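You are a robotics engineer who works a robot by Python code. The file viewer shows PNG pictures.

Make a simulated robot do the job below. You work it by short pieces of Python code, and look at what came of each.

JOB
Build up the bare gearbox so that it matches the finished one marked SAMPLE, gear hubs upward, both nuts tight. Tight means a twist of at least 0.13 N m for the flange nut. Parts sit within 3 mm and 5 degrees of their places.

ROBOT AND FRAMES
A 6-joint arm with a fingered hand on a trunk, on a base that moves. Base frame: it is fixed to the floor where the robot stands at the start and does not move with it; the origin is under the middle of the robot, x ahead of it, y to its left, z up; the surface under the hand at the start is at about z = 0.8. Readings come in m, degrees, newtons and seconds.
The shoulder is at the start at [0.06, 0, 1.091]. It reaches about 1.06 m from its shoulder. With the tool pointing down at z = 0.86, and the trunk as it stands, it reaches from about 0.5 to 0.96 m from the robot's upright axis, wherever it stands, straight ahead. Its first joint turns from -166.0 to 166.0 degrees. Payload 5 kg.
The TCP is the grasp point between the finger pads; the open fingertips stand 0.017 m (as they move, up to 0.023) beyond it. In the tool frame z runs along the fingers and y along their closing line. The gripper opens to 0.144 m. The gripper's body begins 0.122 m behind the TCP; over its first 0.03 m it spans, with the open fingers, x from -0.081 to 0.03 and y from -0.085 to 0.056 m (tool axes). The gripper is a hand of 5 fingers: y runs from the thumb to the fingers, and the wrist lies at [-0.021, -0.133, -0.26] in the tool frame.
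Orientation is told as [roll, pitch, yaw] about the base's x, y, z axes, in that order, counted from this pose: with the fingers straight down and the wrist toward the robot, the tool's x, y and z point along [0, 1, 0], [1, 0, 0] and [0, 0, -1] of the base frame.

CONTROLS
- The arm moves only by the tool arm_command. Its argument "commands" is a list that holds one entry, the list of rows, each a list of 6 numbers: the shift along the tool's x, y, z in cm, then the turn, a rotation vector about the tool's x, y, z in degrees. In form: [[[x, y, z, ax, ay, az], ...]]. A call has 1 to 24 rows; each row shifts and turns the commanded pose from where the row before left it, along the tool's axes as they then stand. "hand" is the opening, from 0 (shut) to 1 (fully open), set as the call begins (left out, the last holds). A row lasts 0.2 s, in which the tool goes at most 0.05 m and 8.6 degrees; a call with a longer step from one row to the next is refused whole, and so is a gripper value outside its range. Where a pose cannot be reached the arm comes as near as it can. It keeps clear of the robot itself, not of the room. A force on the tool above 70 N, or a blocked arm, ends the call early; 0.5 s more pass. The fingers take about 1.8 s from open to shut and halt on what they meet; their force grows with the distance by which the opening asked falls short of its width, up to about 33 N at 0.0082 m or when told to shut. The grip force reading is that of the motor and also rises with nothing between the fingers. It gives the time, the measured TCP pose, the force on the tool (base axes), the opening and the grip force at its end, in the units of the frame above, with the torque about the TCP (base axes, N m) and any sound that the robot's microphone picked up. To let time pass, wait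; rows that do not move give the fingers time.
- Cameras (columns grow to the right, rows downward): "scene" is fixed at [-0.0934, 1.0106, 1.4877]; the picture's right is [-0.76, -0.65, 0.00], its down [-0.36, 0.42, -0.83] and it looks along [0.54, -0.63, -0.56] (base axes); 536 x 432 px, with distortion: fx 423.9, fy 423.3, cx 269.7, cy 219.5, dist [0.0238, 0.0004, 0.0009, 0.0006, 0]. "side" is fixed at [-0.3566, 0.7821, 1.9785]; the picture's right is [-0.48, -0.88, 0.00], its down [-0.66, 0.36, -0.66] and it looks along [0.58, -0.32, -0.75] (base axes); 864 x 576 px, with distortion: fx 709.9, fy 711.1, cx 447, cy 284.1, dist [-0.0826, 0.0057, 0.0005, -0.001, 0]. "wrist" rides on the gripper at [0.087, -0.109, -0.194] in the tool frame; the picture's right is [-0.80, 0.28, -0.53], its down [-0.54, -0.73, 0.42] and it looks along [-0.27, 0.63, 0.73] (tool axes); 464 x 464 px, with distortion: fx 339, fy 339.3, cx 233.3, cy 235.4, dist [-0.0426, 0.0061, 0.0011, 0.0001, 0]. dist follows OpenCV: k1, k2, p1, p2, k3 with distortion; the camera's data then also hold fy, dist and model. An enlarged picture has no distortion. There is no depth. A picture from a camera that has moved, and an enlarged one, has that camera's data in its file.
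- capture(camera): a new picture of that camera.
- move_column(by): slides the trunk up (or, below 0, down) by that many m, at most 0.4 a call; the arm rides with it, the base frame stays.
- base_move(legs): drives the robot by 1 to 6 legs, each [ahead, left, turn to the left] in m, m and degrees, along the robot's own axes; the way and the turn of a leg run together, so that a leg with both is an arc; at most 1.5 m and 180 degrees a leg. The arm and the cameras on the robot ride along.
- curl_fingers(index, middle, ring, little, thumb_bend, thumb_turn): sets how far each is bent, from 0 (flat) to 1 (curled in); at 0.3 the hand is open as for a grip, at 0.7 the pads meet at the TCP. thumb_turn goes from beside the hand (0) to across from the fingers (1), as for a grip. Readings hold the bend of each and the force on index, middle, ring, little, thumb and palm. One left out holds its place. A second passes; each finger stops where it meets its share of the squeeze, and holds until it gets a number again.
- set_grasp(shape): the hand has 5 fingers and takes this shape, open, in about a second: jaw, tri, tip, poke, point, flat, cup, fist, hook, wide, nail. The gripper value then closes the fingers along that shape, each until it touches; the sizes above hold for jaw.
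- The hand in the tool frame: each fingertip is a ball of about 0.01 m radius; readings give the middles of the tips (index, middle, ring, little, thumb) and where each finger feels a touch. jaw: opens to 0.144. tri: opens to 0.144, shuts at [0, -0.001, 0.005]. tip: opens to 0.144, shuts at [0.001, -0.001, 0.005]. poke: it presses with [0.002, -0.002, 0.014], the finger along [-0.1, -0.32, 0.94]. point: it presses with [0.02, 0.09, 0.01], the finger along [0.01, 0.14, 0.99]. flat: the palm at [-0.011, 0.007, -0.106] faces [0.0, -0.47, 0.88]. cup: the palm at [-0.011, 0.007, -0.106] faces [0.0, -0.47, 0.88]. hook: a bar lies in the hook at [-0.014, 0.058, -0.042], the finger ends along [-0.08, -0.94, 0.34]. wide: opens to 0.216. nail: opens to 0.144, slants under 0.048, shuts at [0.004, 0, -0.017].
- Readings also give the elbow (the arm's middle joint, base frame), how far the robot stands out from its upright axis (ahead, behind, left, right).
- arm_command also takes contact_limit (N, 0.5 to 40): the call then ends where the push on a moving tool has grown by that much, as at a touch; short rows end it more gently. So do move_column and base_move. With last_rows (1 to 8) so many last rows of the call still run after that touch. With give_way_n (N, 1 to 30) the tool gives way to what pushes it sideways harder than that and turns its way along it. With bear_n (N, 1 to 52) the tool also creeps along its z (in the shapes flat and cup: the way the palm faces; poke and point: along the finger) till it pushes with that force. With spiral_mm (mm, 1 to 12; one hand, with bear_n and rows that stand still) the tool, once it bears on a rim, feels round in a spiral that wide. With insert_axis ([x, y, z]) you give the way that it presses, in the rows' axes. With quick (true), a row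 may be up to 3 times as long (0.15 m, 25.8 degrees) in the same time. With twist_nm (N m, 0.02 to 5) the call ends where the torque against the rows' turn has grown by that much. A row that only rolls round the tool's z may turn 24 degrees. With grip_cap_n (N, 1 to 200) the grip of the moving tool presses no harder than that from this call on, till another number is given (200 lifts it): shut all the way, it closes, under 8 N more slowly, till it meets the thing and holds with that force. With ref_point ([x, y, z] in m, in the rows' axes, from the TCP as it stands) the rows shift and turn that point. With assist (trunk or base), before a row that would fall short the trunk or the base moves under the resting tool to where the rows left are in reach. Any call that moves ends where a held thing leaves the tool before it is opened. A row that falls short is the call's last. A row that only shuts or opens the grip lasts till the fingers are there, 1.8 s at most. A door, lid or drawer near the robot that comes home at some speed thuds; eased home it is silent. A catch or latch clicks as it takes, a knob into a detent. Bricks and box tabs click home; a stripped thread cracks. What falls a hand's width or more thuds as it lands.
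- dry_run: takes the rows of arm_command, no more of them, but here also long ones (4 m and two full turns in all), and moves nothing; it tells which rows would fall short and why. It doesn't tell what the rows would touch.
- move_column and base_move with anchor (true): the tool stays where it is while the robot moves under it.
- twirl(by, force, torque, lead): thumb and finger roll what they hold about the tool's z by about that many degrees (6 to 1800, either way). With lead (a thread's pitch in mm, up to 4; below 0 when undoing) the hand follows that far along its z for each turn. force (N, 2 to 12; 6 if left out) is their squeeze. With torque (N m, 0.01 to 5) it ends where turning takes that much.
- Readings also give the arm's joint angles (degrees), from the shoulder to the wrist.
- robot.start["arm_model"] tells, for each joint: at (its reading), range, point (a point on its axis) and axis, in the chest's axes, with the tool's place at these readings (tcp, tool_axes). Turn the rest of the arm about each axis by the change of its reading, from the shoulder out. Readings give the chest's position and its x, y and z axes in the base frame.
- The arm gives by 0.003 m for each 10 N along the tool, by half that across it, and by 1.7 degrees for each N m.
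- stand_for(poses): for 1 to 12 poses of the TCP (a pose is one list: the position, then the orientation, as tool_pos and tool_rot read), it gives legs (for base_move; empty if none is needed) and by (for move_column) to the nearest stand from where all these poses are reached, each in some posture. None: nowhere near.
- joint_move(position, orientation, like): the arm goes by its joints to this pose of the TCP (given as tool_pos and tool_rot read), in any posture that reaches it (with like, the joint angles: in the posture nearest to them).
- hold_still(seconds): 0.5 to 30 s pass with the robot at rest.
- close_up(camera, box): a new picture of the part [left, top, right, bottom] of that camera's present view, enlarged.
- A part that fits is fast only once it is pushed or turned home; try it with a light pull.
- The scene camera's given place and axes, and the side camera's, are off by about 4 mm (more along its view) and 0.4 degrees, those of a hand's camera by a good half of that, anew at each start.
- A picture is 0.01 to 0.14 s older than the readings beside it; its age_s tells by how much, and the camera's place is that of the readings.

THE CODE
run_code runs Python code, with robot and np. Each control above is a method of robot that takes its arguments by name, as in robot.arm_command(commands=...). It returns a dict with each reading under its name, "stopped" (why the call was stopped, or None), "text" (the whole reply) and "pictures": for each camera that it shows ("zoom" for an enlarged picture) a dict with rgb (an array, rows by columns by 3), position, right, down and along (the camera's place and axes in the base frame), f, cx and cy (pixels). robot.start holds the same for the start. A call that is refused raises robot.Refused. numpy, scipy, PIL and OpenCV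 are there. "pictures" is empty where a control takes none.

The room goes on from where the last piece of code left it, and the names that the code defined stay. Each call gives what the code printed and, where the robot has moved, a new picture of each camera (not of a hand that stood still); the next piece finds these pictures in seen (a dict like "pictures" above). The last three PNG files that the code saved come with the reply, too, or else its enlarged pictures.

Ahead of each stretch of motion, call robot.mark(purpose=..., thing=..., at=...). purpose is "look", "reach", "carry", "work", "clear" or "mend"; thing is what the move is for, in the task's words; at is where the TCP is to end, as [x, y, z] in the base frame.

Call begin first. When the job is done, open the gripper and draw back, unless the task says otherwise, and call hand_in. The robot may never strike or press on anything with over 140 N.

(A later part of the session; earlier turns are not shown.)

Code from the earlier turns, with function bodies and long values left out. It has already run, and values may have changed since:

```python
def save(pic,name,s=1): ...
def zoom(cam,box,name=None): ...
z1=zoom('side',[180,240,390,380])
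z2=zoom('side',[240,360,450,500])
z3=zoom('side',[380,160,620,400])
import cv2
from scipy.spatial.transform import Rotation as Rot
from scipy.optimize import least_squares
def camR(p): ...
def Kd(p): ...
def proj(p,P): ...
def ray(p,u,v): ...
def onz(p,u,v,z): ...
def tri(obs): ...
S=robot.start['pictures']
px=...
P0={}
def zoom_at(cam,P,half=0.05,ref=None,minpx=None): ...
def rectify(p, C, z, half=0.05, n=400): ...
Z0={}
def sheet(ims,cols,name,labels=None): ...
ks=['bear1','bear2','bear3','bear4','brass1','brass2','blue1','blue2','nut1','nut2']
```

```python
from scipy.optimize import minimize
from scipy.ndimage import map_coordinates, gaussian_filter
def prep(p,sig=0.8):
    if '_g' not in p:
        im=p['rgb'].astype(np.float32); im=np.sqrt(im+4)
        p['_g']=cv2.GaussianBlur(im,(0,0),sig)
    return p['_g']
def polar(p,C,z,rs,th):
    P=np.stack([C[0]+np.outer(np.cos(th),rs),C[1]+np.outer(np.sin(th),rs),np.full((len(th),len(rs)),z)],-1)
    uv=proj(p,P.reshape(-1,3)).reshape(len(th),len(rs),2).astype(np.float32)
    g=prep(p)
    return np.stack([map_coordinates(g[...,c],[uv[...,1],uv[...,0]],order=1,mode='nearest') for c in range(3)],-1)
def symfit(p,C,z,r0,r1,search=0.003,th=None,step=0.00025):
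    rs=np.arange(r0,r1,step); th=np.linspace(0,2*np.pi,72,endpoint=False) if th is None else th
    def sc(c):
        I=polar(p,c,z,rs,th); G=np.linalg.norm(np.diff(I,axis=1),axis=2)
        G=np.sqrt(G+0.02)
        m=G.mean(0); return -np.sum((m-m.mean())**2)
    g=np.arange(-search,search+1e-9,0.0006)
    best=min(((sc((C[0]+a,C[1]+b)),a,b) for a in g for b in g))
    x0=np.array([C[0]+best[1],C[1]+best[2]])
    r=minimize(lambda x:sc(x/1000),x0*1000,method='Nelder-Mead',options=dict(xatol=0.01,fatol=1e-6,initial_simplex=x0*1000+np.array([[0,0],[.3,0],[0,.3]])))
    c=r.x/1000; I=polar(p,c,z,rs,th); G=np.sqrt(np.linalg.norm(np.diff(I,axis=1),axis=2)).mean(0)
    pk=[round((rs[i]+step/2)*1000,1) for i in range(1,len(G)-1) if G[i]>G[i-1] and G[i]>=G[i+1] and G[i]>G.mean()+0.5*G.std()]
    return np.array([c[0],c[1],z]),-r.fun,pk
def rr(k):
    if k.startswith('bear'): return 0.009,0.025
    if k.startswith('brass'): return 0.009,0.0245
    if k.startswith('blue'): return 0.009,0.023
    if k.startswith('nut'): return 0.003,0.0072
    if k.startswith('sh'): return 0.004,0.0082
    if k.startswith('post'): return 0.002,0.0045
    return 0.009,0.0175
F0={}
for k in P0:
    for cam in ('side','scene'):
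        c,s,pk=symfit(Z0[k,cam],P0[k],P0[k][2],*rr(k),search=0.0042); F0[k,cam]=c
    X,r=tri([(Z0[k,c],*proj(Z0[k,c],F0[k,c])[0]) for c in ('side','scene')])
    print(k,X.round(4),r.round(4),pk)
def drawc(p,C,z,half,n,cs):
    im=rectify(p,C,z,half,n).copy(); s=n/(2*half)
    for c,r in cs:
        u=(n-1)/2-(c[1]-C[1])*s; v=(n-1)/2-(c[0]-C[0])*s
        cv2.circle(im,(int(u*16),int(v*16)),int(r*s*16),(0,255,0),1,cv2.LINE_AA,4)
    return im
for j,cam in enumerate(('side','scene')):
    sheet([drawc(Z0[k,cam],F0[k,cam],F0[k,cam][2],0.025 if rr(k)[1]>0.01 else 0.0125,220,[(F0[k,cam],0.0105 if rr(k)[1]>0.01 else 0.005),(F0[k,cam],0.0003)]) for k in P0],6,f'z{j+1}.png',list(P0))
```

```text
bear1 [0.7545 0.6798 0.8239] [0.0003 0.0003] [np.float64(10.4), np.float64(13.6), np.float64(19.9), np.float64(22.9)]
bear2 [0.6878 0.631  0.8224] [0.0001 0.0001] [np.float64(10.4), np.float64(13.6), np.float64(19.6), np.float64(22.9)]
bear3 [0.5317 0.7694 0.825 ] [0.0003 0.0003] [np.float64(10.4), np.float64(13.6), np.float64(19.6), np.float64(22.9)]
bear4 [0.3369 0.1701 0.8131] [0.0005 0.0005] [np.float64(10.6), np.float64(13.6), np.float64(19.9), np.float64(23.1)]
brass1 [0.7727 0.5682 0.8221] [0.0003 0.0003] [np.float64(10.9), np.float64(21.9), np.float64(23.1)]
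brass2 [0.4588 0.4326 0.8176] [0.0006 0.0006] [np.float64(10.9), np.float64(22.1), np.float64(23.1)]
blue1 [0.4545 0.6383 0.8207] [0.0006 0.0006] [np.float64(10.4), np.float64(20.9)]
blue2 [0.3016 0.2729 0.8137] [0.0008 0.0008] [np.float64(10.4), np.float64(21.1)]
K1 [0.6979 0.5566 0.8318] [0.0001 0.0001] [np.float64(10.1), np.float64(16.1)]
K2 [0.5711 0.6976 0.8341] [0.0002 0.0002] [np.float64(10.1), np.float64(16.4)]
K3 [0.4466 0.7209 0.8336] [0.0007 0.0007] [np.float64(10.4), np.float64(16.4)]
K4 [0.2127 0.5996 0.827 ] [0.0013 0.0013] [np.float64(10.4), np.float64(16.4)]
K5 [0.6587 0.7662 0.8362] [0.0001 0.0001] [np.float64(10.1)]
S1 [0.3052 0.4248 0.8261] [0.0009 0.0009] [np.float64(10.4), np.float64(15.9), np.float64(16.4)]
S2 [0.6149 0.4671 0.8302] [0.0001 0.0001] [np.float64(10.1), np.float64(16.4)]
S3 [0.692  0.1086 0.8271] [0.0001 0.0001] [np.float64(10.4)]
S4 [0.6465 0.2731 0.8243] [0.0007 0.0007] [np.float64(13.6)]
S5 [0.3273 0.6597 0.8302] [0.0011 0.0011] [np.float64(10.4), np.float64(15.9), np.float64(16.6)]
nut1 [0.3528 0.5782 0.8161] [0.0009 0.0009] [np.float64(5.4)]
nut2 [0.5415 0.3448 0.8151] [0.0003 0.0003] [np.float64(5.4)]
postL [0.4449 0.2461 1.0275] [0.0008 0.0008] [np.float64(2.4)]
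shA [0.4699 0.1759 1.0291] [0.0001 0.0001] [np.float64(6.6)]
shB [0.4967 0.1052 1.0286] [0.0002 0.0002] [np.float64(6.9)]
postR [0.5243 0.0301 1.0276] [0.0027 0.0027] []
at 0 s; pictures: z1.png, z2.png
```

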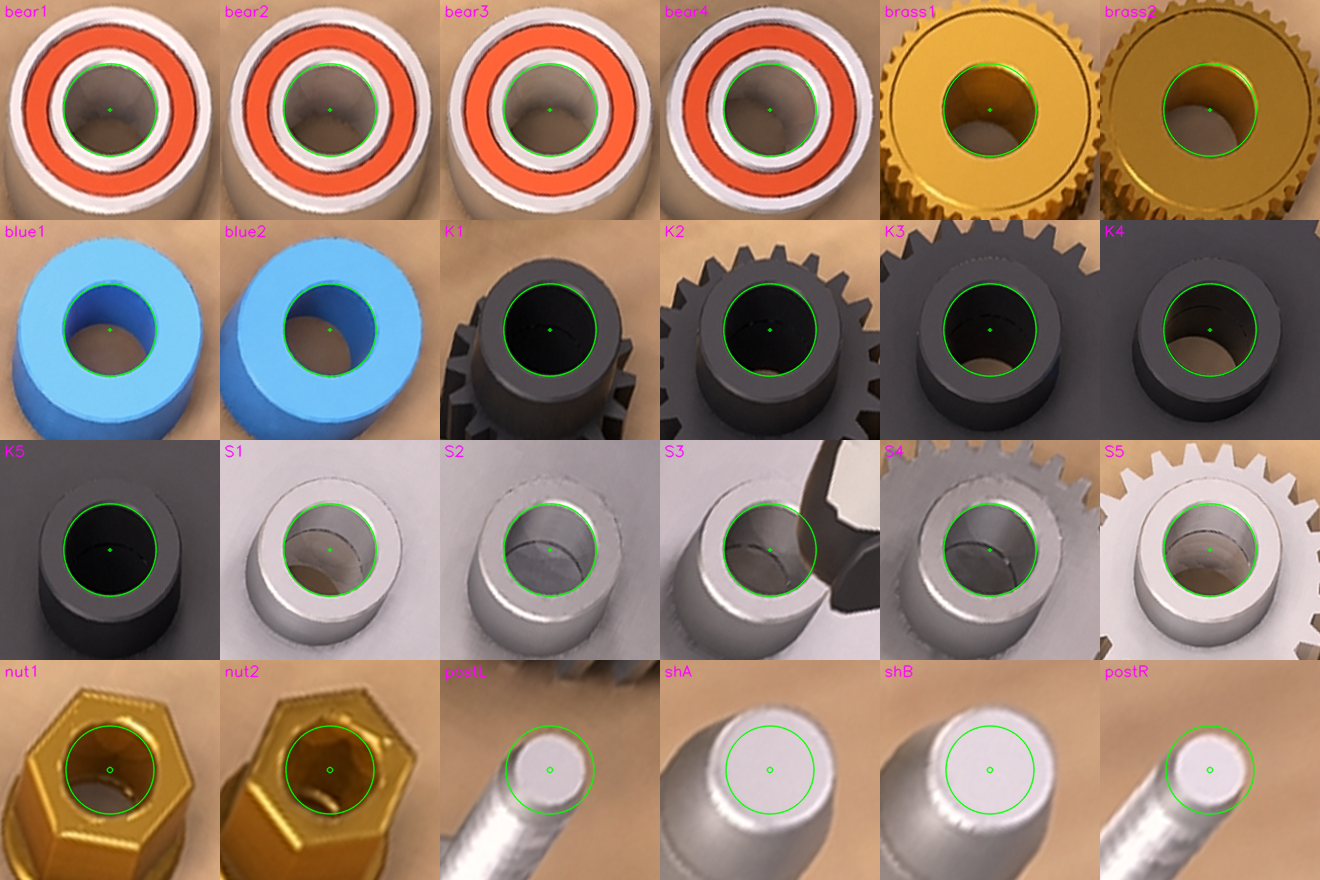

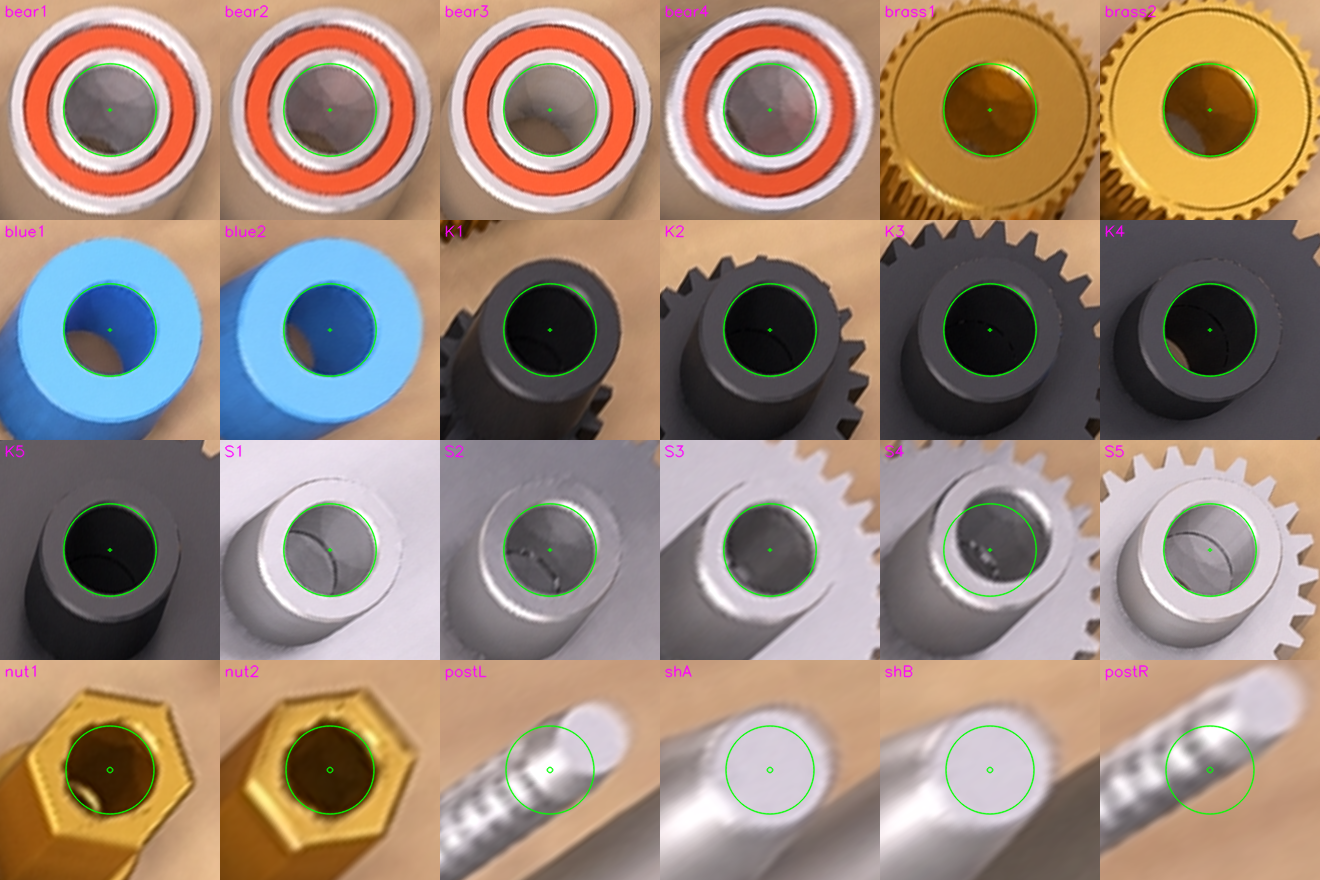

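```python
def offs(C,du,dv,half,n):
    s=2*half/n; return np.array([C[0]-dv*s,C[1]-du*s,C[2]])
F0['S4','scene']=symfit(Z0['S4','scene'],offs(F0['S4','scene'],15,-15,0.025,220),F0['S4','scene'][2],0.009,0.0175,search=0.0012)[0]
F0['postL','scene']=offs(F0['postL','scene'],44,-33,0.0125,220)
F0['postR','scene']=offs(F0['postR','scene'],56,-66,0.0125,220)
P1={}
for k in P0:
    P1[k]=tri([(Z0[k,c],*proj(Z0[k,c],F0[k,c])[0]) for c in ('side','scene')])[0]
wk=['brass1','K1','S2','S4','S3','nut2','brass2','postL','postR','shB']
for k in wk:
    Z0[k,'wrist']=zoom_at('wrist',P1[k],0.045)
sheet([drawc(Z0[k,'wrist'],P1[k],P1[k][2],0.03,300,[(P1[k],0.0105 if rr(k)[1]>0.01 else 0.004),(P1[k],0.0003)]) for k in wk],5,'z1.png',wk)
sheet([Z0[k,'wrist']['rgb'][::2,::2] for k in wk],5,'z2.png',wk)
```

```text
at 0 s; pictures: z1.png, z2.png
```

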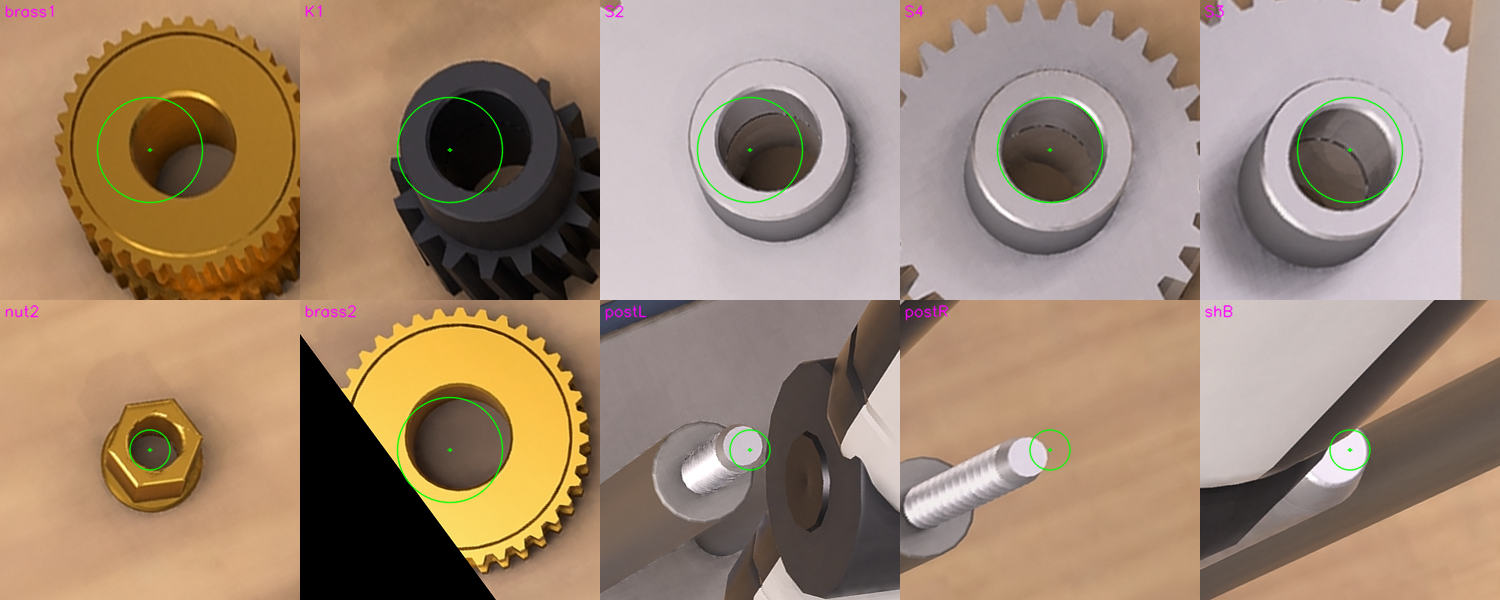

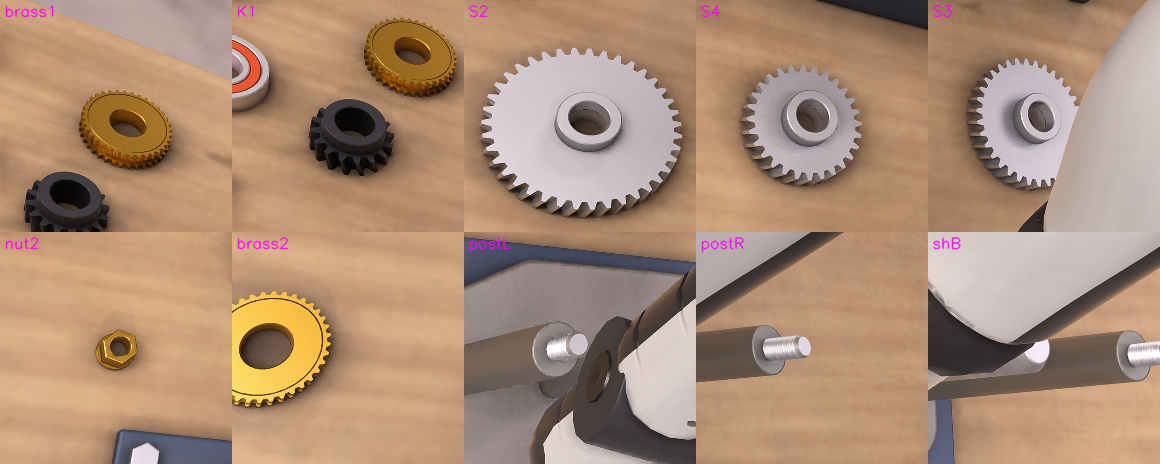

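```python
guess={'brass1':(33,-5),'K1':(29,-9),'S2':(18,-9),'S4':(3,0),'S3':(-7,9),'nut2':(7,-8),'brass2':(9,-14),'postL':(-8,-6),'postR':(-22,7)}
for k,(du,dv) in guess.items():
    r0,r1=rr(k)
    if k=='brass2': r1=0.013
    if k.startswith('post'): r0,r1=0.003,0.0046
    F0[k,'wrist'],s,pk=symfit(Z0[k,'wrist'],offs(P1[k],du,dv,0.03,300),P1[k][2],r0,r1,search=0.0006,step=0.0002); print(k,[float(x) for x in pk])
ex={'sA':((368,56),(189,53),(321,45)),'sB':((394,43),(202,46),(361,73)),'sNL':((339,71),(157,63),(276,7)),'sNR':((419,25),(215,39),(399,96)),
 'boltFL':((451,301),(272,236),(107,348)),'boltNL':((503,334),(324,247),(90,453)),'boltNR':((581,257),(347,193),(263,446)),
 'sbFL':((317,154),(138,151),(177,91)),'sbNL':((363,182),(185,157),(170,153))}
ims=[];lab=[]
for k,v in ex.items():
    X,r=tri([(S['side'],*v[0]),(S['wrist'],*v[2])]); P1[k]=X; print(k,X.round(4),r.round(4))
    for cam in ('side','scene','wrist'):
        Z0[k,cam]=zoom_at(cam,X,0.03)
for cam in ('side','scene','wrist'):
    for k in ex:
        ims.append(drawc(Z0[k,cam],P1[k],P1[k][2],0.02,160,[(P1[k],0.0003)])); lab.append(k)
sheet(ims,9,'z1.png',lab)
```

```text
brass1 [9.9, 10.7, 21.9, 22.7]
K1 [10.1, 16.1]
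S2 [10.3, 15.7, 16.3]
S4 [10.3, 15.9]
S3 [10.3, 15.7, 16.3]
nut2 [5.3]
brass2 [10.9]
postL [3.9]
postR [3.9]
sA [0.845  0.3039 1.2168] [0.003 0.003]
sB [0.8659 0.2342 1.218 ] [0.001 0.001]
sNL [0.8117 0.3794 1.2239] [0.0019 0.0019]
sNR [0.9046 0.1555 1.2201] [0.0005 0.0005]
boltFL [0.4988 0.3016 0.8126] [0.0008 0.0008]
boltNL [0.3679 0.2533 0.815 ] [0.0021 0.0021]
boltNR [ 0.4707 -0.0215  0.81  ] [0.0016 0.0016]
sbFL [0.8603 0.4353 1.0084] [0.0017 0.0017]
sbNL [0.7237 0.3865 1.0117] [0.0003 0.0003]
at 0 s; pictures: z1.png
```

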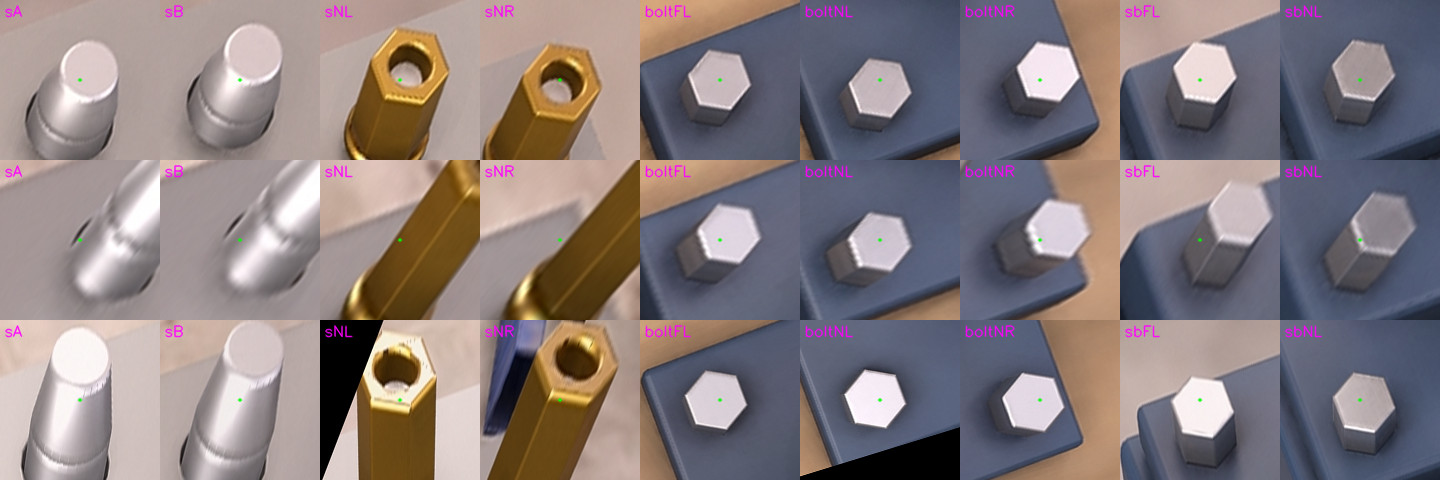

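```python
man={'side':[(89,68),(253,53),(409,65),(562,77),(719,81),(882,89),(1048,71),(1205,70),(1362,69)],
'scene':[None,None,None,None,(729,234),(881,242),(1058,229),(1241,210),(1383,222)],
'wrist':[(82,356),(253,347),(398,371),(577,359),(716,400),(875,399),(1032,401),(1202,407),(1364,400)]}
for j,cam in enumerate(('side','scene','wrist')):
    for i,k in enumerate(ex):
        m=man[cam][i]
        if m is None: continue
        F0[k,cam]=offs(P1[k],m[0]-160*i-79.5,m[1]-160*j-79.5,0.02,160)
OBS=[] # (name, cam, picture-geometry, uv, sigma in m)
def geo(p): return {a:b for a,b in p.items() if a not in ('rgb','_g')}
for (k,cam),c in F0.items():
    sg=0.00015 if k not in ex else 0.0003
    if k.startswith('post') and cam=='scene': sg=0.0005
    OBS.append((k,cam,geo(Z0[k,cam]),proj(Z0[k,cam],c)[0],sg))
CAL={c:np.zeros(6) for c in ('side','scene','wrist')}
def fix(p,cam,x=None):
    x=CAL[cam] if x is None else x
    R=camR(p); q=dict(p); q['position']=np.array(p['position'])+x[:3]@R
    R2=Rot.from_rotvec(x[3:]).as_matrix()@R
    q['right'],q['down'],q['along']=R2; return q
groups=[['bear1','bear2','bear3','bear4'],['brass1','brass2'],['blue1','blue2'],['nut1','nut2'],['shA','shB'],['postL','postR'],['sA','sB'],['sNL','sNR'],['boltFL','boltNL','boltNR'],['sbFL','sbNL']]
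EXTRA=[]
def bundle(verbose=True):
    names=sorted({o[0] for o in OBS}); idx={k:i for i,k in enumerate(names)}; cams=['side','scene','wrist']
    def res(x):
        X=x[18:].reshape(-1,3); out=[]
        for k,cam,p,uv,sg in OBS:
            i=cams.index(cam); q=fix(p,cam,x[6*i:6*i+6]); d=(X[idx[k]]-q['position'])@q['along']
            out+=list((proj(q,X[idx[k]])[0]-uv)*d/q['f']/sg)
        for i,(a,b) in enumerate([(0.004,0.007),(0.004,0.007),(0.002,0.004)]):
            out+=list(x[6*i:6*i+3]/np.array([a,a,a*1.7]))+list(x[6*i+3:6*i+6]/b)
        for g in groups:
            g=[k for k in g if k in idx]
            for k in g[1:]: out.append((X[idx[k],2]-X[idx[g[0]],2])/0.0001)
        for f in EXTRA: out+=list(np.atleast_1d(f({k:X[i] for k,i in idx.items()})))
        return np.array(out)
    x0=np.concatenate([CAL[c] for c in cams]+[P1[k] for k in names])
    r=least_squares(res,x0,loss='soft_l1',f_scale=2,x_scale=0.001)
    for i,c in enumerate(cams): CAL[c]=r.x[6*i:6*i+6]
    cov=np.linalg.inv(r.jac.T@r.jac); sd=np.sqrt(np.diag(cov))
    for k in names: P1[k]=r.x[18:].reshape(-1,3)[idx[k]]
    if verbose:
        for i,c in enumerate(cams): print(c,(CAL[c][:3]*1000).round(1),np.degrees(CAL[c][3:]).round(2),'sd',(sd[6*i:6*i+3]*1000).round(1))
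        for k in names: print(k,P1[k].round(4),(sd[18+3*idx[k]:21+3*idx[k]]*1000).round(1))
    e=r.fun[:2*len(OBS)].reshape(-1,2); print('rms',np.sqrt((e**2).mean()).round(2),[(OBS[i][0],OBS[i][1],e[i].round(1)) for i in range(len(OBS)) if np.abs(e[i]).max()>2.5])
bundle()
```

```text
side [-1.6 -1.2  3.6] [ 0.09 -0.1  -0.02] sd [2.3 2.  5.3]
scene [-1.5  1.7 -2.5] [ 0.07 -0.07  0.2 ] sd [2.3 2.5 3.9]
wrist [ 0.5  0.7 -1.1] [-0.06 -0.06  0.2 ] sd [1.8 1.8 3.1]
K1 [0.706  0.5534 0.8205] [3.9 2.4 4.5]
K2 [0.5801 0.6952 0.8208] [3.3 2.5 4.5]
K3 [0.4539 0.7188 0.8207] [2.8 2.4 4.5]
K4 [0.2143 0.5981 0.8205] [2.3 2.  4.5]
K5 [0.6707 0.7643 0.8208] [3.8 2.8 4.5]
S1 [0.3066 0.4229 0.8206] [2.4 2.1 4.5]
S2 [0.6209 0.4638 0.8206] [3.5 2.3 4.5]
S3 [0.6951 0.1054 0.8207] [4.1 3.4 4.5]
S4 [0.6479 0.2716 0.821 ] [3.7 2.7 4.5]
S5 [0.3312 0.6577 0.8205] [2.5 2.2 4.5]
bear1 [0.766  0.6772 0.8097] [4.2 2.7 4.5]
bear2 [0.6972 0.6281 0.8097] [3.9 2.5 4.5]
bear3 [0.5419 0.7675 0.8097] [3.2 2.7 4.5]
bear4 [0.3371 0.1688 0.8097] [2.7 2.9 4.5]
blue1 [0.4603 0.6358 0.8097] [2.8 2.2 4.5]
blue2 [0.3021 0.2714 0.8097] [2.5 2.5 4.5]
boltFL [0.4991 0.3003 0.8097] [3.1 2.5 4.5]
boltNL [0.3677 0.2506 0.8097] [2.7 2.6 4.5]
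boltNR [ 0.471  -0.0229  0.8097] [3.3 3.8 4.5]
brass1 [0.782 0.565 0.81 ] [4.3 2.6 4.5]
brass2 [0.462  0.4299 0.81  ] [2.9 2.2 4.5]
nut1 [0.3561 0.576  0.8077] [2.5 2.  4.5]
nut2 [0.545  0.3417 0.8077] [3.2 2.4 4.5]
postL [0.4443 0.2465 1.0275] [2.8 2.5 3.5]
postR [0.5255 0.0307 1.0275] [3.4 3.5 3.5]
sA [0.8281 0.3079 1.2263] [4.5 2.8 2.9]
sB [0.8542 0.238  1.2263] [4.7 3.  2.9]
sNL [0.8018 0.3802 1.2297] [4.3 2.6 2.8]
sNR [0.8838 0.1642 1.2297] [4.9 3.3 2.8]
sbFL [0.856  0.4343 1.0105] [4.6 2.6 3.6]
sbNL [0.7248 0.385  1.0105] [4.  2.5 3.6]
shA [0.4714 0.1742 1.0254] [3.  2.9 3.5]
shB [0.4978 0.1038 1.0254] [3.2 3.2 3.5]
rms 0.28 []
at 0 s; pictures: none, as the robot has not moved
```

```python
def cz(k,cam): 
    p=Z0[k,cam]; prep(p); return fix(p,cam)
def ring(C,r,z,n=120):
    t=np.linspace(0,2*np.pi,n); return np.stack([C[0]+r*np.cos(t),C[1]+r*np.sin(t),np.full(n,z)],1)
def overlay(p,curves,s=1,col=(0,255,0)):
    im=cv2.resize(p['rgb'],None,fx=s,fy=s,interpolation=cv2.INTER_CUBIC) if s!=1 else p['rgb'].copy()
    im=np.ascontiguousarray(im)
    for c in curves:
        uv=(proj(p,c)+0.5)*s-0.5
        cv2.polylines(im,[(uv*16).astype(np.int32)],False,col,1,cv2.LINE_AA,4)
    return im
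# gear top-face height and tip radius, from the far half of the outline
for k in ['K2','K3','K4','K5','S1','S2','S3','S4','S5','K1']:
    p=cz(k,'side'); C=P1[k]; best=[]
    for z in np.arange(0.806,0.816,0.0005):
        rs=np.arange(0.017,0.062,0.00025); th=np.linspace(0,2*np.pi,720,endpoint=False)
        I=polar(p,C,z,rs,th); G=np.sqrt(np.linalg.norm(np.diff(I,axis=1),axis=2)).mean(0)
        best.append((G.max(),z,rs[G.argmax()]))
    b=max(best); 
    I=polar(p,C,b[1],rs,th); G=np.sqrt(np.linalg.norm(np.diff(I,axis=1),axis=2)).mean(0)
    i=G.argmax(); pk=[float(round((rs[j]+0.000125)*1000,1)) for j in range(1,len(G)-1) if G[j]>G[j-1] and G[j]>=G[j+1] and G[j]>0.7*G.max()]
    f=np.abs(np.fft.rfft(polar(p,C,b[1],np.array([max(pk)/1000-0.001]),th)[:,0,:].sum(1)))[10:70]
    print(k,round(b[1],4),pk,'teeth',f.argmax()+10)
ims=[]
for k,R in (('bear3',0.0235),('blue1',0.021),('brass2',0.026)):
    p=fix(zoom_at('scene',P1[k],0.03),'scene'); C=P1[k]
    ims.append(overlay(p,[ring(C,R,C[2]),ring(C,R,C[2]-0.014)]))
for k in ('nut1','postL','shA'):
    p=fix(zoom_at('scene',P1[k]-[0,0,0.01],0.03),'scene'); C=P1[k]
    cv={'nut1':[ring(C,0.0105,0.7957),ring(C,0.005,C[2])],'postL':[ring(C,0.005,C[2]),ring(C,0.0125,C[2]-0.021)],'shA':[ring(C,0.007,C[2]),ring(C,0.01,C[2]-0.008)]}[k]
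    ims.append(overlay(p,cv))
sheet(ims,3,'z1.png')
```

```text
K2 0.81 [23.9, 28.1] teeth 20
K3 0.81 [30.1, 34.6] teeth 25
K4 0.8095 [37.6, 42.1] teeth 31
K5 0.81 [43.9, 48.4] teeth 36
S1 0.81 [52.6, 57.1] teeth 44
S2 0.812 [47.6] teeth 38
S3 0.81 [40.1, 44.4] teeth 34
S4 0.8135 [18.6, 35.1] teeth 27
S5 0.81 [26.4, 30.9] teeth 23
K1 0.808 [21.9] teeth 15
at 0 s; pictures: z1.png
```

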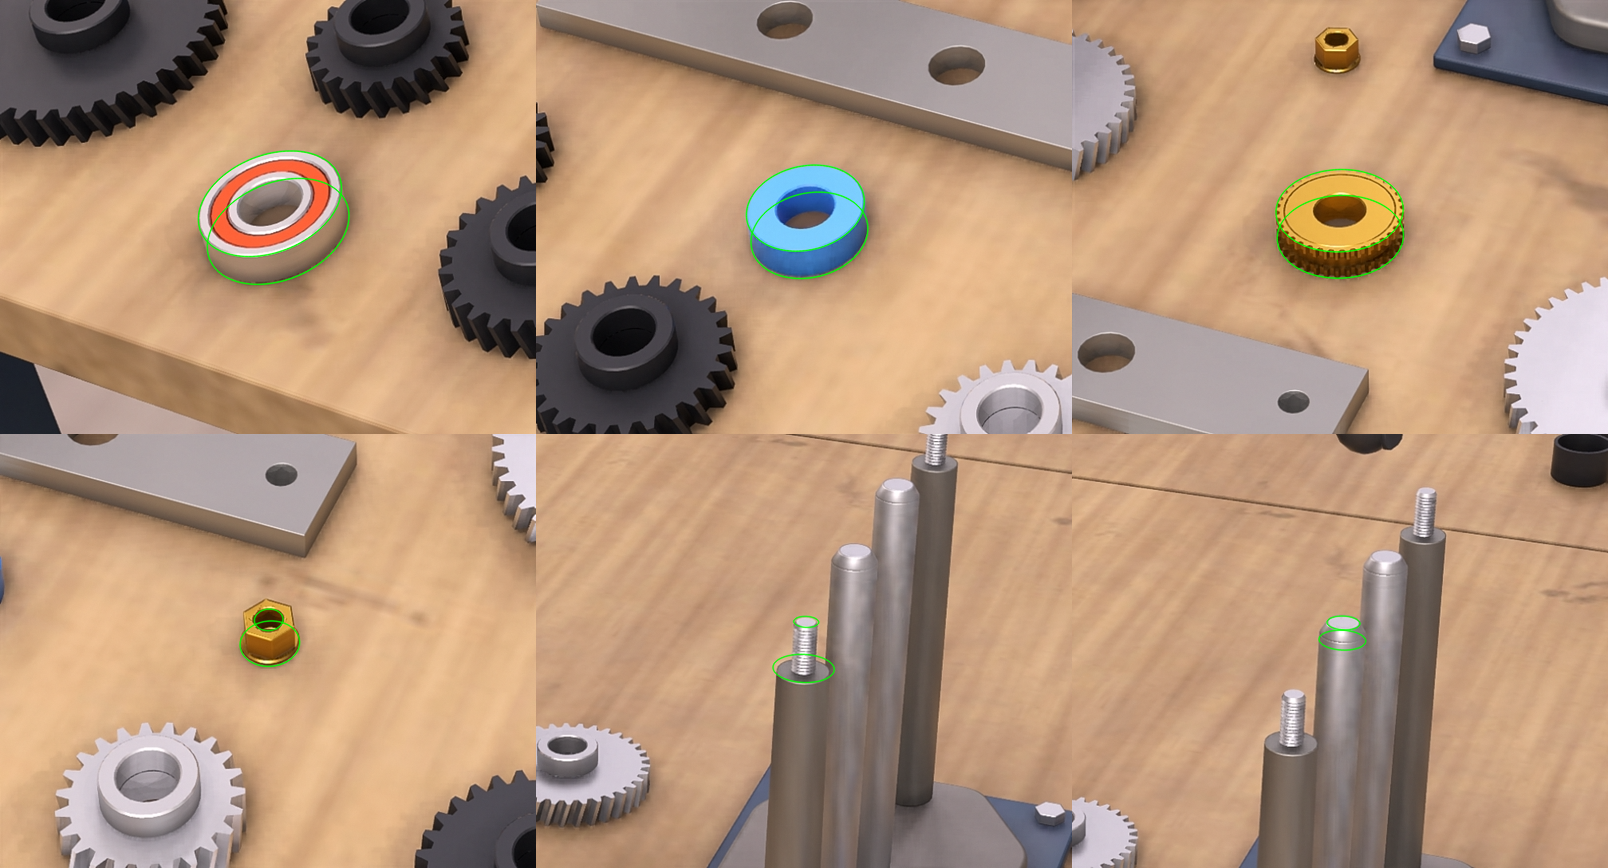

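```python
ZT=P1['bear1'][2]-0.014
ps=fix(S['side'],'side')
hp={'h1':(299.5,316),'h2':(324,335.5),'h3':(349.5,355),'h4':(377,376)}
ims=[]
for k,uv in hp.items():
    X=onz(ps,*uv,ZT+0.012); P1[k]=X
    o=[]
    for cam in ('side','scene'):
        Z0[k,cam]=zoom_at(cam,X,0.04); p=cz(k,cam)
        c,s,pk=symfit(p,X,X[2],*((0.004,0.008) if k in('h1','h4') else (0.009,0.013)),search=0.003)
        uv2=proj(p,c)[0]; o.append((p,*uv2)); OBS.append((k,cam,geo(Z0[k,cam]),uv2,0.0002))
        ims.append(drawc(p,c,c[2],0.035,300,[(c,pk[0]/1000)]))
    X,r=tri(o); P1[k]=X; print(k,X.round(4),r.round(4),[float(x) for x in pk])
groups.append(['h1','h2','h3','h4'])
print([np.linalg.norm(P1[a]-P1[b]).round(4) for a,b in (('h1','h2'),('h2','h3'),('h3','h4'),('h1','h4'),('postL','shA'),('shA','shB'),('shB','postR'),('postL','postR'))])
sheet(ims,4,'z1.png')
p=fix(zoom_at('scene',(P1['postL']+P1['shB'])/2-[0,0,0.2],0.07),'scene')
cv=[ring(P1[k],r,ZT+0.025) for k,r in (('postL',0.012),('shA',0.01),('shB',0.01),('postR',0.012))]
save(overlay(p,cv,2),'z2.png')
p=fix(Z0['postR','wrist'],'wrist')
p2=fix(zoom_at('side',P1['postL'],0.03),'side')
sheet([overlay(p,[ring(P1['postR'],0.012,P1['postR'][2]-0.023),ring(P1['postR'],0.005,P1['postR'][2]-0.023)],1.5),overlay(p2,[ring(P1['postL'],0.012,P1['postL'][2]-0.023)],1.2)],2,'z3.png')
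```

```text
h1 [0.618  0.602  0.8075] [0. 0.] [5.9]
h2 [0.5451 0.5747 0.8076] [0. 0.] [10.9]
h3 [0.4748 0.5482 0.8075] [0. 0.] [10.9]
h4 [0.4018 0.5211 0.8078] [0.0001 0.0001] [5.9]
[np.float64(0.0778), np.float64(0.0751), np.float64(0.0779), np.float64(0.2308), np.float64(0.0772), np.float64(0.0752), np.float64(0.0782), np.float64(0.2306)]
at 0 s; pictures: z1.png, z2.png
```

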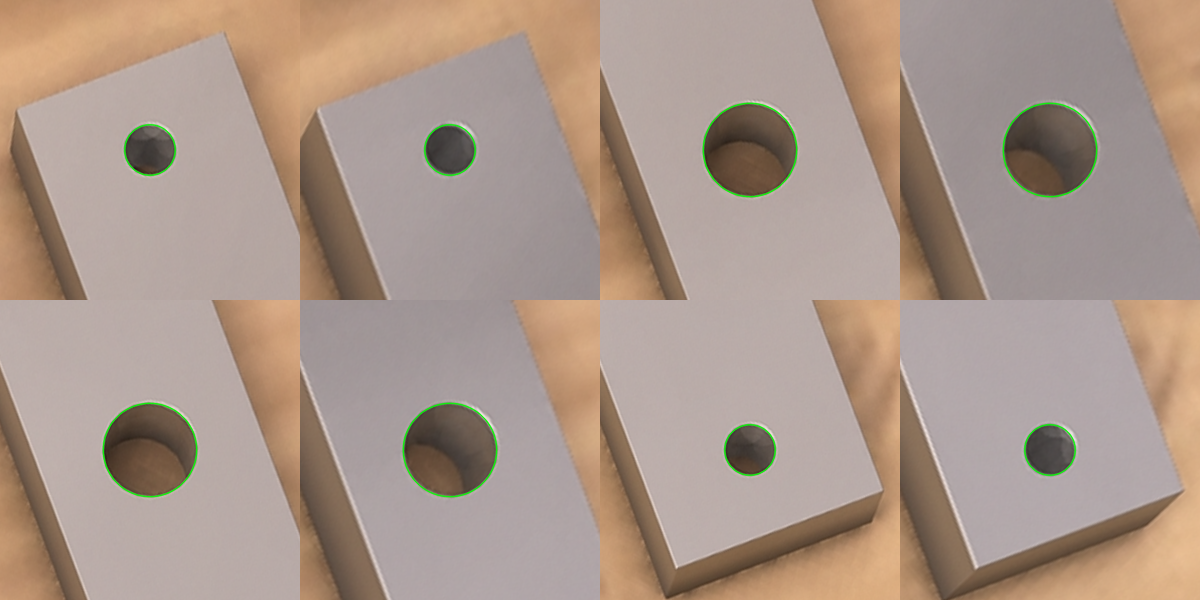

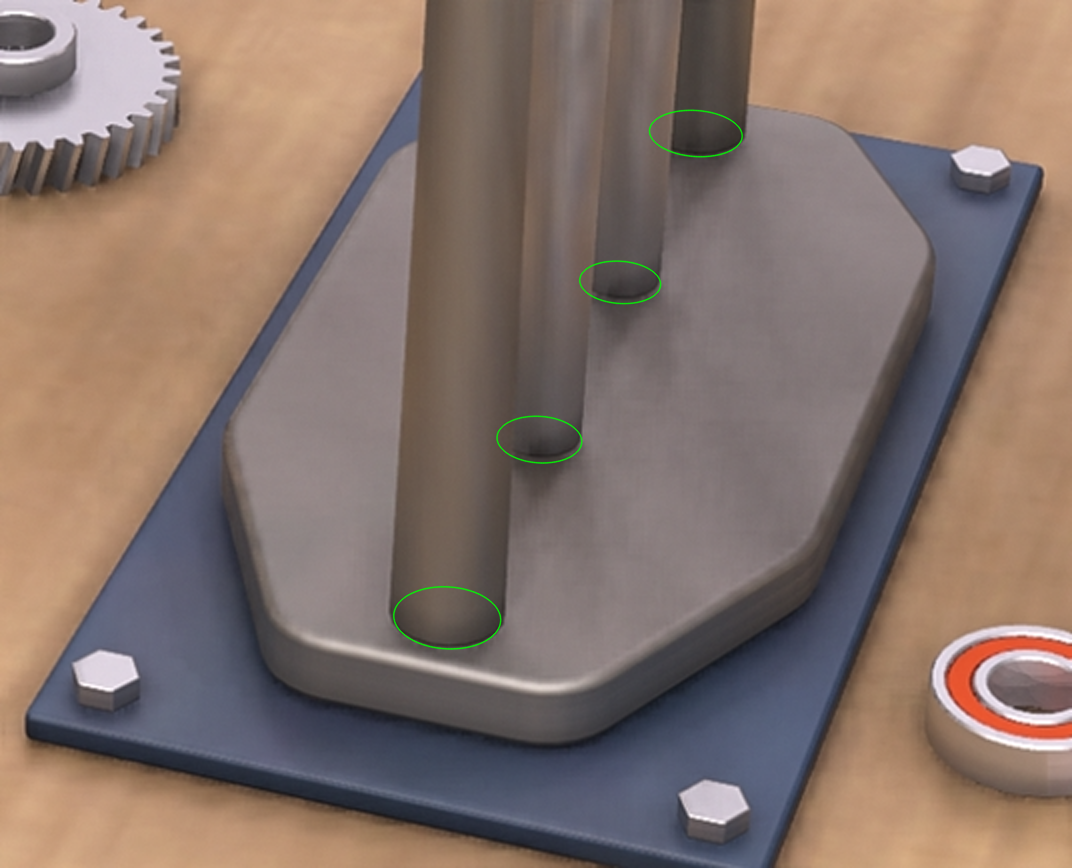

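```python
AM=robot.start['arm_model']
JI=[0,1,3,4,5,6]
q0=np.array(AM['at']); JP=np.array(AM['point']); JA=np.array(AM['axis']); JR=np.array(AM['range'])
T0R=np.array(AM['tool_axes']).T; T0P=np.array(AM['tcp'])
R0=np.array([[0,1,0],[1,0,0],[0,0,-1.]]).T
def rot2R(rpy): return Rot.from_euler('xyz',rpy,degrees=True).as_matrix()@R0
def R2rot(R): return Rot.from_matrix(R@R0.T).as_euler('xyz',degrees=True)
def rod(a,t):
    K=np.array([[0,-a[2],a[1]],[a[2],0,-a[0]],[-a[1],a[0],0]]); return np.eye(3)+np.sin(t)*K+(1-np.cos(t))*K@K
JAn=[a/np.linalg.norm(a) if np.linalg.norm(a)>0 else a for a in JA]
def fk(q,full=False):
    R=np.eye(3); t=np.zeros(3); pts=[]; ax=[]
    for i in JI:
        pts.append(R@JP[i]+t); ax.append(R@JAn[i])
        Ri=rod(JAn[i],np.radians(q[i]-q0[i])); ti=JP[i]-Ri@JP[i]
        t=R@ti+t; R=R@Ri
    p=R@T0P+t; RR=R@T0R
    return (p,RR,np.array(pts),np.array(ax)) if full else (p,RR)
def ik(p,R,q=None,it=60):
    q=(q0 if q is None else q).copy()
    for _ in range(it):
        pp,RR,pts,ax=fk(q,True)
        e=np.concatenate([p-pp,0.3*Rot.from_matrix(R@RR.T).as_rotvec()])
        if np.linalg.norm(e)<2e-5: break
        J=np.concatenate([np.cross(ax,pp-pts).T,0.3*ax.T])
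        dq=J.T@np.linalg.solve(J@J.T+1e-4*np.eye(6),e)
        dq*=min(1,0.3/np.abs(dq).max())
        q[JI]+=np.degrees(dq); q=np.clip(q,JR[:,0],JR[:,1])
    return q,np.linalg.norm(e),np.linalg.svd(J,compute_uv=False)[-1] if 'J' in dir() else 1
def reach(P,R,base=(0.0005,0.0015,0),cz_=1.0914,q=None):
    Rb=rod(np.array([0,0,1.]),np.radians(base[2]))
    return ik(Rb.T@(np.array(P)-[base[0],base[1],cz_]),Rb.T@R,q)
print(reach([0.4652,0.2923,1.1745],rot2R([0,0,0.1]))[:2])
def yawset(P,base,cz_):
    ok=[]
    az=np.degrees(np.arctan2(P[1]-base[1],P[0]-base[0]))
    for d in (1,-1):
        q=None
        for y in np.arange(0,130,10)*d+round(az/10)*10:
            qq,e,s=reach(P,rot2R([0,0,y]),base,cz_,q)
            if e<1e-3: ok.append(int(y)); q=qq
    return sorted(set(ok))
for czz in (1.0914,1.17):
  print('chest',czz)
  for k,z in (('bear4',0.8),('blue2',0.8),('S1',0.8),('K4',0.8),('K5',0.8),('bear1',0.8),('brass1',0.8),('S3',0.8),('shA',1.06),('shA',0.93),('shB',0.93),('postR',1.02)):
    print(k,z,yawset([P1[k][0],P1[k][1],z],(0,0,0),czz))
```

```text
(array([-44.88059463, -10.88070213,   0.        , 108.01007254,
       -48.71246574,  68.72309195,  36.18102743]), np.float64(2.8416900738595815e-06))
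chest 1.0914
bear4 0.8 [-90, -80, -70, -60, -50, 90, 100, 110, 120, 130, 140]
blue2 0.8 [-80, -70, -60, -50, -40, -30, -20, -10, 90, 100, 110, 120, 130, 140, 150, 160]
S1 0.8 [-70, -60, -50, -40, -30, -20, -10, 0, 10, 20, 30, 40, 50, 110, 120, 130, 140, 150, 160, 170]
K4 0.8 [-50, -40, -30, -20, -10, 0, 10, 20, 30, 40, 50, 60, 70, 80, 90, 100, 110, 120, 130, 140, 150, 160, 170, 180, 190]
K5 0.8 []
bear1 0.8 []
brass1 0.8 []
S3 0.8 [-110, -100, -90, -80, -70, -60, -50, -40, -30, -20, -10, 0, 10, 20, 30, 40, 50, 60, 70, 80, 90, 100, 110, 120, 130]
shA 1.06 [-100, -90, -80, -70, -60, -50, -40, -30, -20, -10, 0, 10, 20, 30, 40, 50, 60, 70, 80, 90, 100, 110, 120, 130, 140]
shA 0.93 [-100, -90, -80, -70, -60, -50, -40, -30, -20, -10, 0, 10, 20, 30, 40, 50, 60, 70, 80, 90, 100, 110, 120, 130, 140]
shB 0.93 [-110, -100, -90, -80, -70, -60, -50, -40, -30, -20, -10, 0, 10, 20, 30, 40, 50, 60, 70, 80, 90, 100, 110, 120, 130]
postR 1.02 [-120, -110, -100, -90, -80, -70, -60, -50, -40, -30, -20, -10, 0, 10, 20, 30, 40, 50, 60, 70, 80, 90, 100, 110, 120]
chest 1.17
bear4 0.8 [-90, -80, -70, -60, -50, -40]
blue2 0.8 [-80, -70, -60, -50, -40, -30, -20, -10, 110, 120, 130, 140, 150]
S1 0.8 [-70, -60, -50, -40, -30, -20, -10, 0, 10, 20, 30, 40, 60, 70, 80, 90, 100, 110, 120, 130, 140, 150, 160, 170]
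K4 0.8 [-50, -40, -30, -20, -10, 0, 10, 20, 30, 40, 50, 60, 80, 90, 100, 110, 120, 130, 140, 150, 160, 170, 180, 190]
K5 0.8 []
bear1 0.8 []
brass1 0.8 []
S3 0.8 [-80, -70, -60, -50, -40, -30, -20, -10, 0, 10, 20, 30, 40, 50, 60, 70, 80, 90, 100, 110, 120, 130]
shA 1.06 [-100, -90, -80, -70, -60, -50, -40, -30, -20, -10, 0, 10, 20, 30, 40, 50, 60, 70, 80, 90, 100, 110, 120, 130, 140]
shA 0.93 [-70, -60, -50, -40, -30, -20, -10, 0, 10, 20, 30, 40, 50, 60, 70, 80, 90, 100, 110, 120, 130, 140]
shB 0.93 [-80, -70, -60, -50, -40, -30, -20, -10, 0, 10, 20, 30, 40, 50, 60, 70, 80, 90, 100, 110, 120, 130]
postR 1.02 [-120, -110, -100, -90, -80, -70, -60, -50, -40, -30, -20, -10, 0, 10, 20, 30, 40, 50, 60, 70, 80, 90, 100, 110, 120]
at 0 s; pictures: none, as the robot has not moved
```

```python
def rng(l): 
    if not l: return '-'
    out=[];s=l[0];p=l[0]
    for x in l[1:]:
        if x-p>10: out.append((s,p)); s=x
        p=x
    out.append((s,p)); return out
for czz in (1.0,0.92,0.85):
  print('chest',czz)
  for k,z in (('bear4',0.8),('blue2',0.8),('S1',0.8),('K4',0.8),('K5',0.8),('bear1',0.8),('brass1',0.8),('bear3',0.8),('bear2',0.8),('shA',1.06),('shA',0.93),('postR',1.02)):
    print(' ',k,z,rng(yawset([P1[k][0],P1[k][1],z],(0,0,0),czz)))
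pc=fix(S['scene'],'scene')
for n,uv in (('corner near left',(380,541)),('far left',(149,334)),('edge',(712,177)),('edge2',(528,388))): print(n,onz(ps,*uv,ZT).round(3))
for n,a,b in (('plate FL',(590,360),(408,233)),('plate FR',(700,305),(453,188))):
    print(n,tri([(ps,*a),(pc,*b)]))
save(zoom('side',[500,200,864,576]),'z1.png',1.3)
save(zoom('scene',[320,100,536,432]),'z2.png',1.5)
```

```text
chest 1.0
  bear4 0.8 [(-90, -50), (90, 140)]
  blue2 0.8 [(-80, -10), (90, 160)]
  S1 0.8 [(-70, 170)]
  K4 0.8 [(-50, 190)]
  K5 0.8 -
  bear1 0.8 -
  brass1 0.8 -
  bear3 0.8 -
  bear2 0.8 [(20, 50)]
  shA 1.06 [(-100, 130)]
  shA 0.93 [(-100, 140)]
  postR 1.02 [(-120, 110)]
chest 0.92
  bear4 0.8 [(-90, -30), (80, 140)]
  blue2 0.8 [(-80, 0), (80, 160)]
  S1 0.8 [(-70, 170)]
  K4 0.8 [(-50, 190)]
  K5 0.8 -
  bear1 0.8 -
  brass1 0.8 -
  bear3 0.8 -
  bear2 0.8 -
  shA 1.06 [(-90, 130)]
  shA 0.93 [(-100, 130)]
  postR 1.02 [(-120, 110)]
chest 0.85
  bear4 0.8 [(-90, -10), (50, 140)]
  blue2 0.8 [(-80, 160)]
  S1 0.8 [(-70, 170)]
  K4 0.8 [(-50, 190)]
  K5 0.8 -
  bear1 0.8 -
  brass1 0.8 -
  bear3 0.8 -
  bear2 0.8 -
  shA 1.06 [(-80, 120)]
  shA 0.93 [(-100, 130)]
  postR 1.02 [(-100, 100)]
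corner near left [0.104 0.657 0.796]
far left [0.738 0.897 0.796]
edge [ 0.547 -0.505  0.796]
edge2 [0.241 0.27  0.796]
plate FL (array([0.18200724, 0.18353443, 0.90568631]), array([0.00104338, 0.00104338]))
plate FR (array([ 0.17834799, -0.08165452,  0.91394124]), array([0.00144218, 0.00144218]))
at 0 s; pictures: z1.png, z2.png
```

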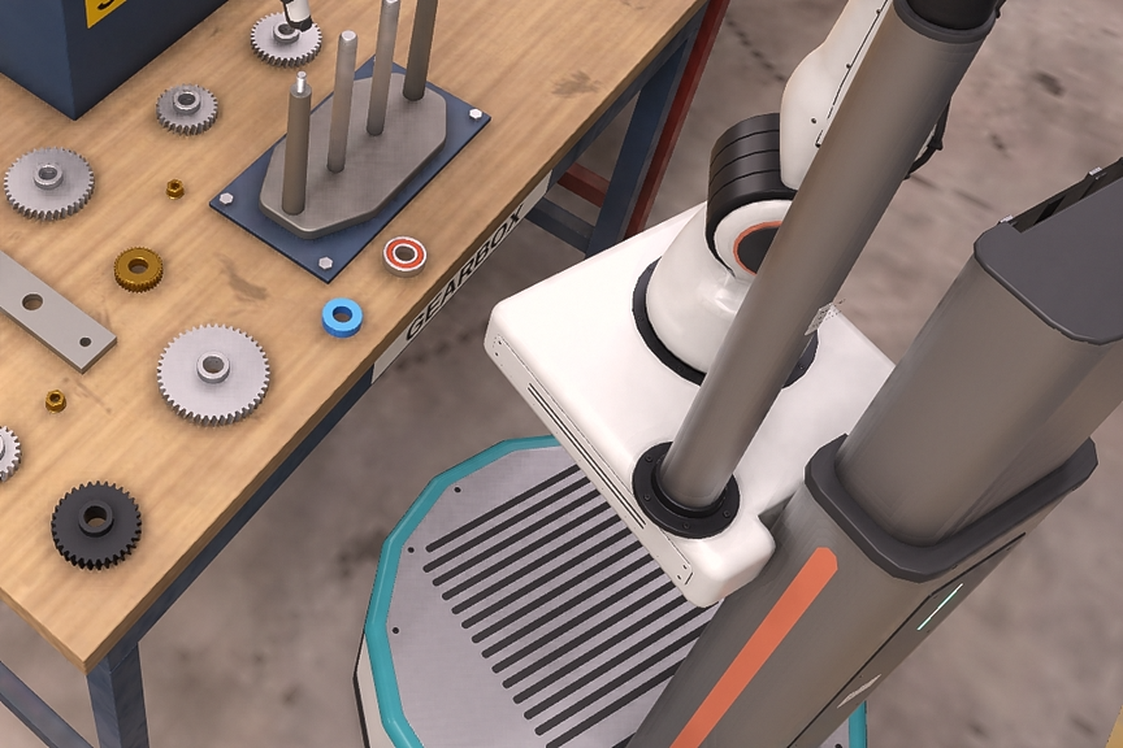

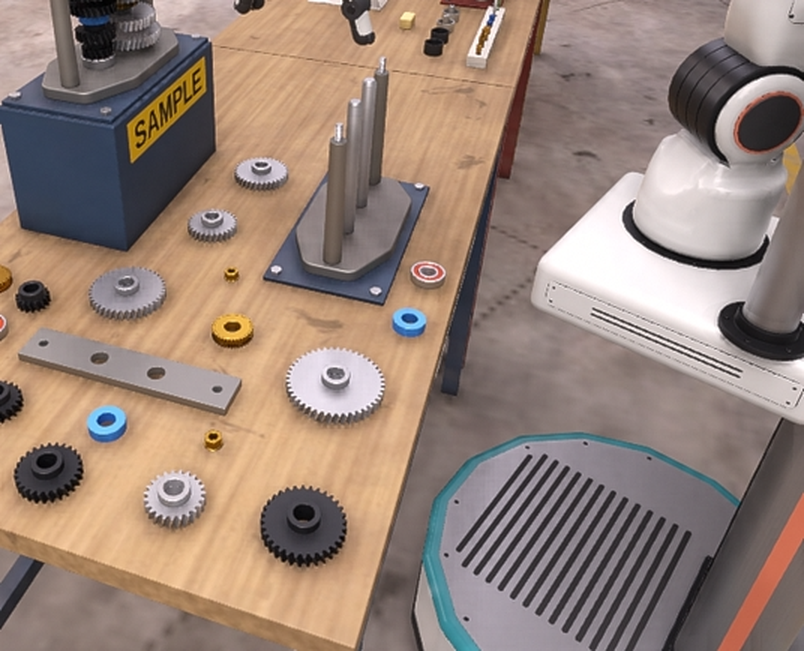

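```python
last=robot.start
def pose(r=None):
    r=last if r is None else r
    return np.array(r['tool_pos']),rot2R(r['tool_rot'])
def T2W(pts,r=None):
    p,R=pose(r); return np.atleast_2d(pts)@R.T+p
def handpics(name,extra=[]):
    ims=[]
    for cam in ('scene','side'):
        p=fix(zoom_at(cam,T2W([-0.02,0,-0.07])[0],0.125),cam)
        cv=[T2W([[0,0,0],[0,0,-0.1]]),T2W([[-0.075,0,0],[-0.075,0,-0.1]]),T2W([[0.075,0,0],[0.075,0,-0.1]]),T2W([[-0.075,0,-0.1],[0.075,0,-0.1]])]+[T2W(e) for e in extra]
        for t in last['fingertips']:
            c=T2W(t)[0]; a=np.linspace(0,2*np.pi,30); cv.append(c+0.01*(np.outer(np.cos(a),p['right'])+np.outer(np.sin(a),p['down'])))
        ims.append(overlay(p,cv,800/p['rgb'].shape[0])[:,int(800/p['rgb'].shape[0]*p['rgb'].shape[1]/2)-380:][:,:760])
    sheet(ims,2,name)
handpics('z1.png')
```

```text
at 0 s; pictures: z1.png
```

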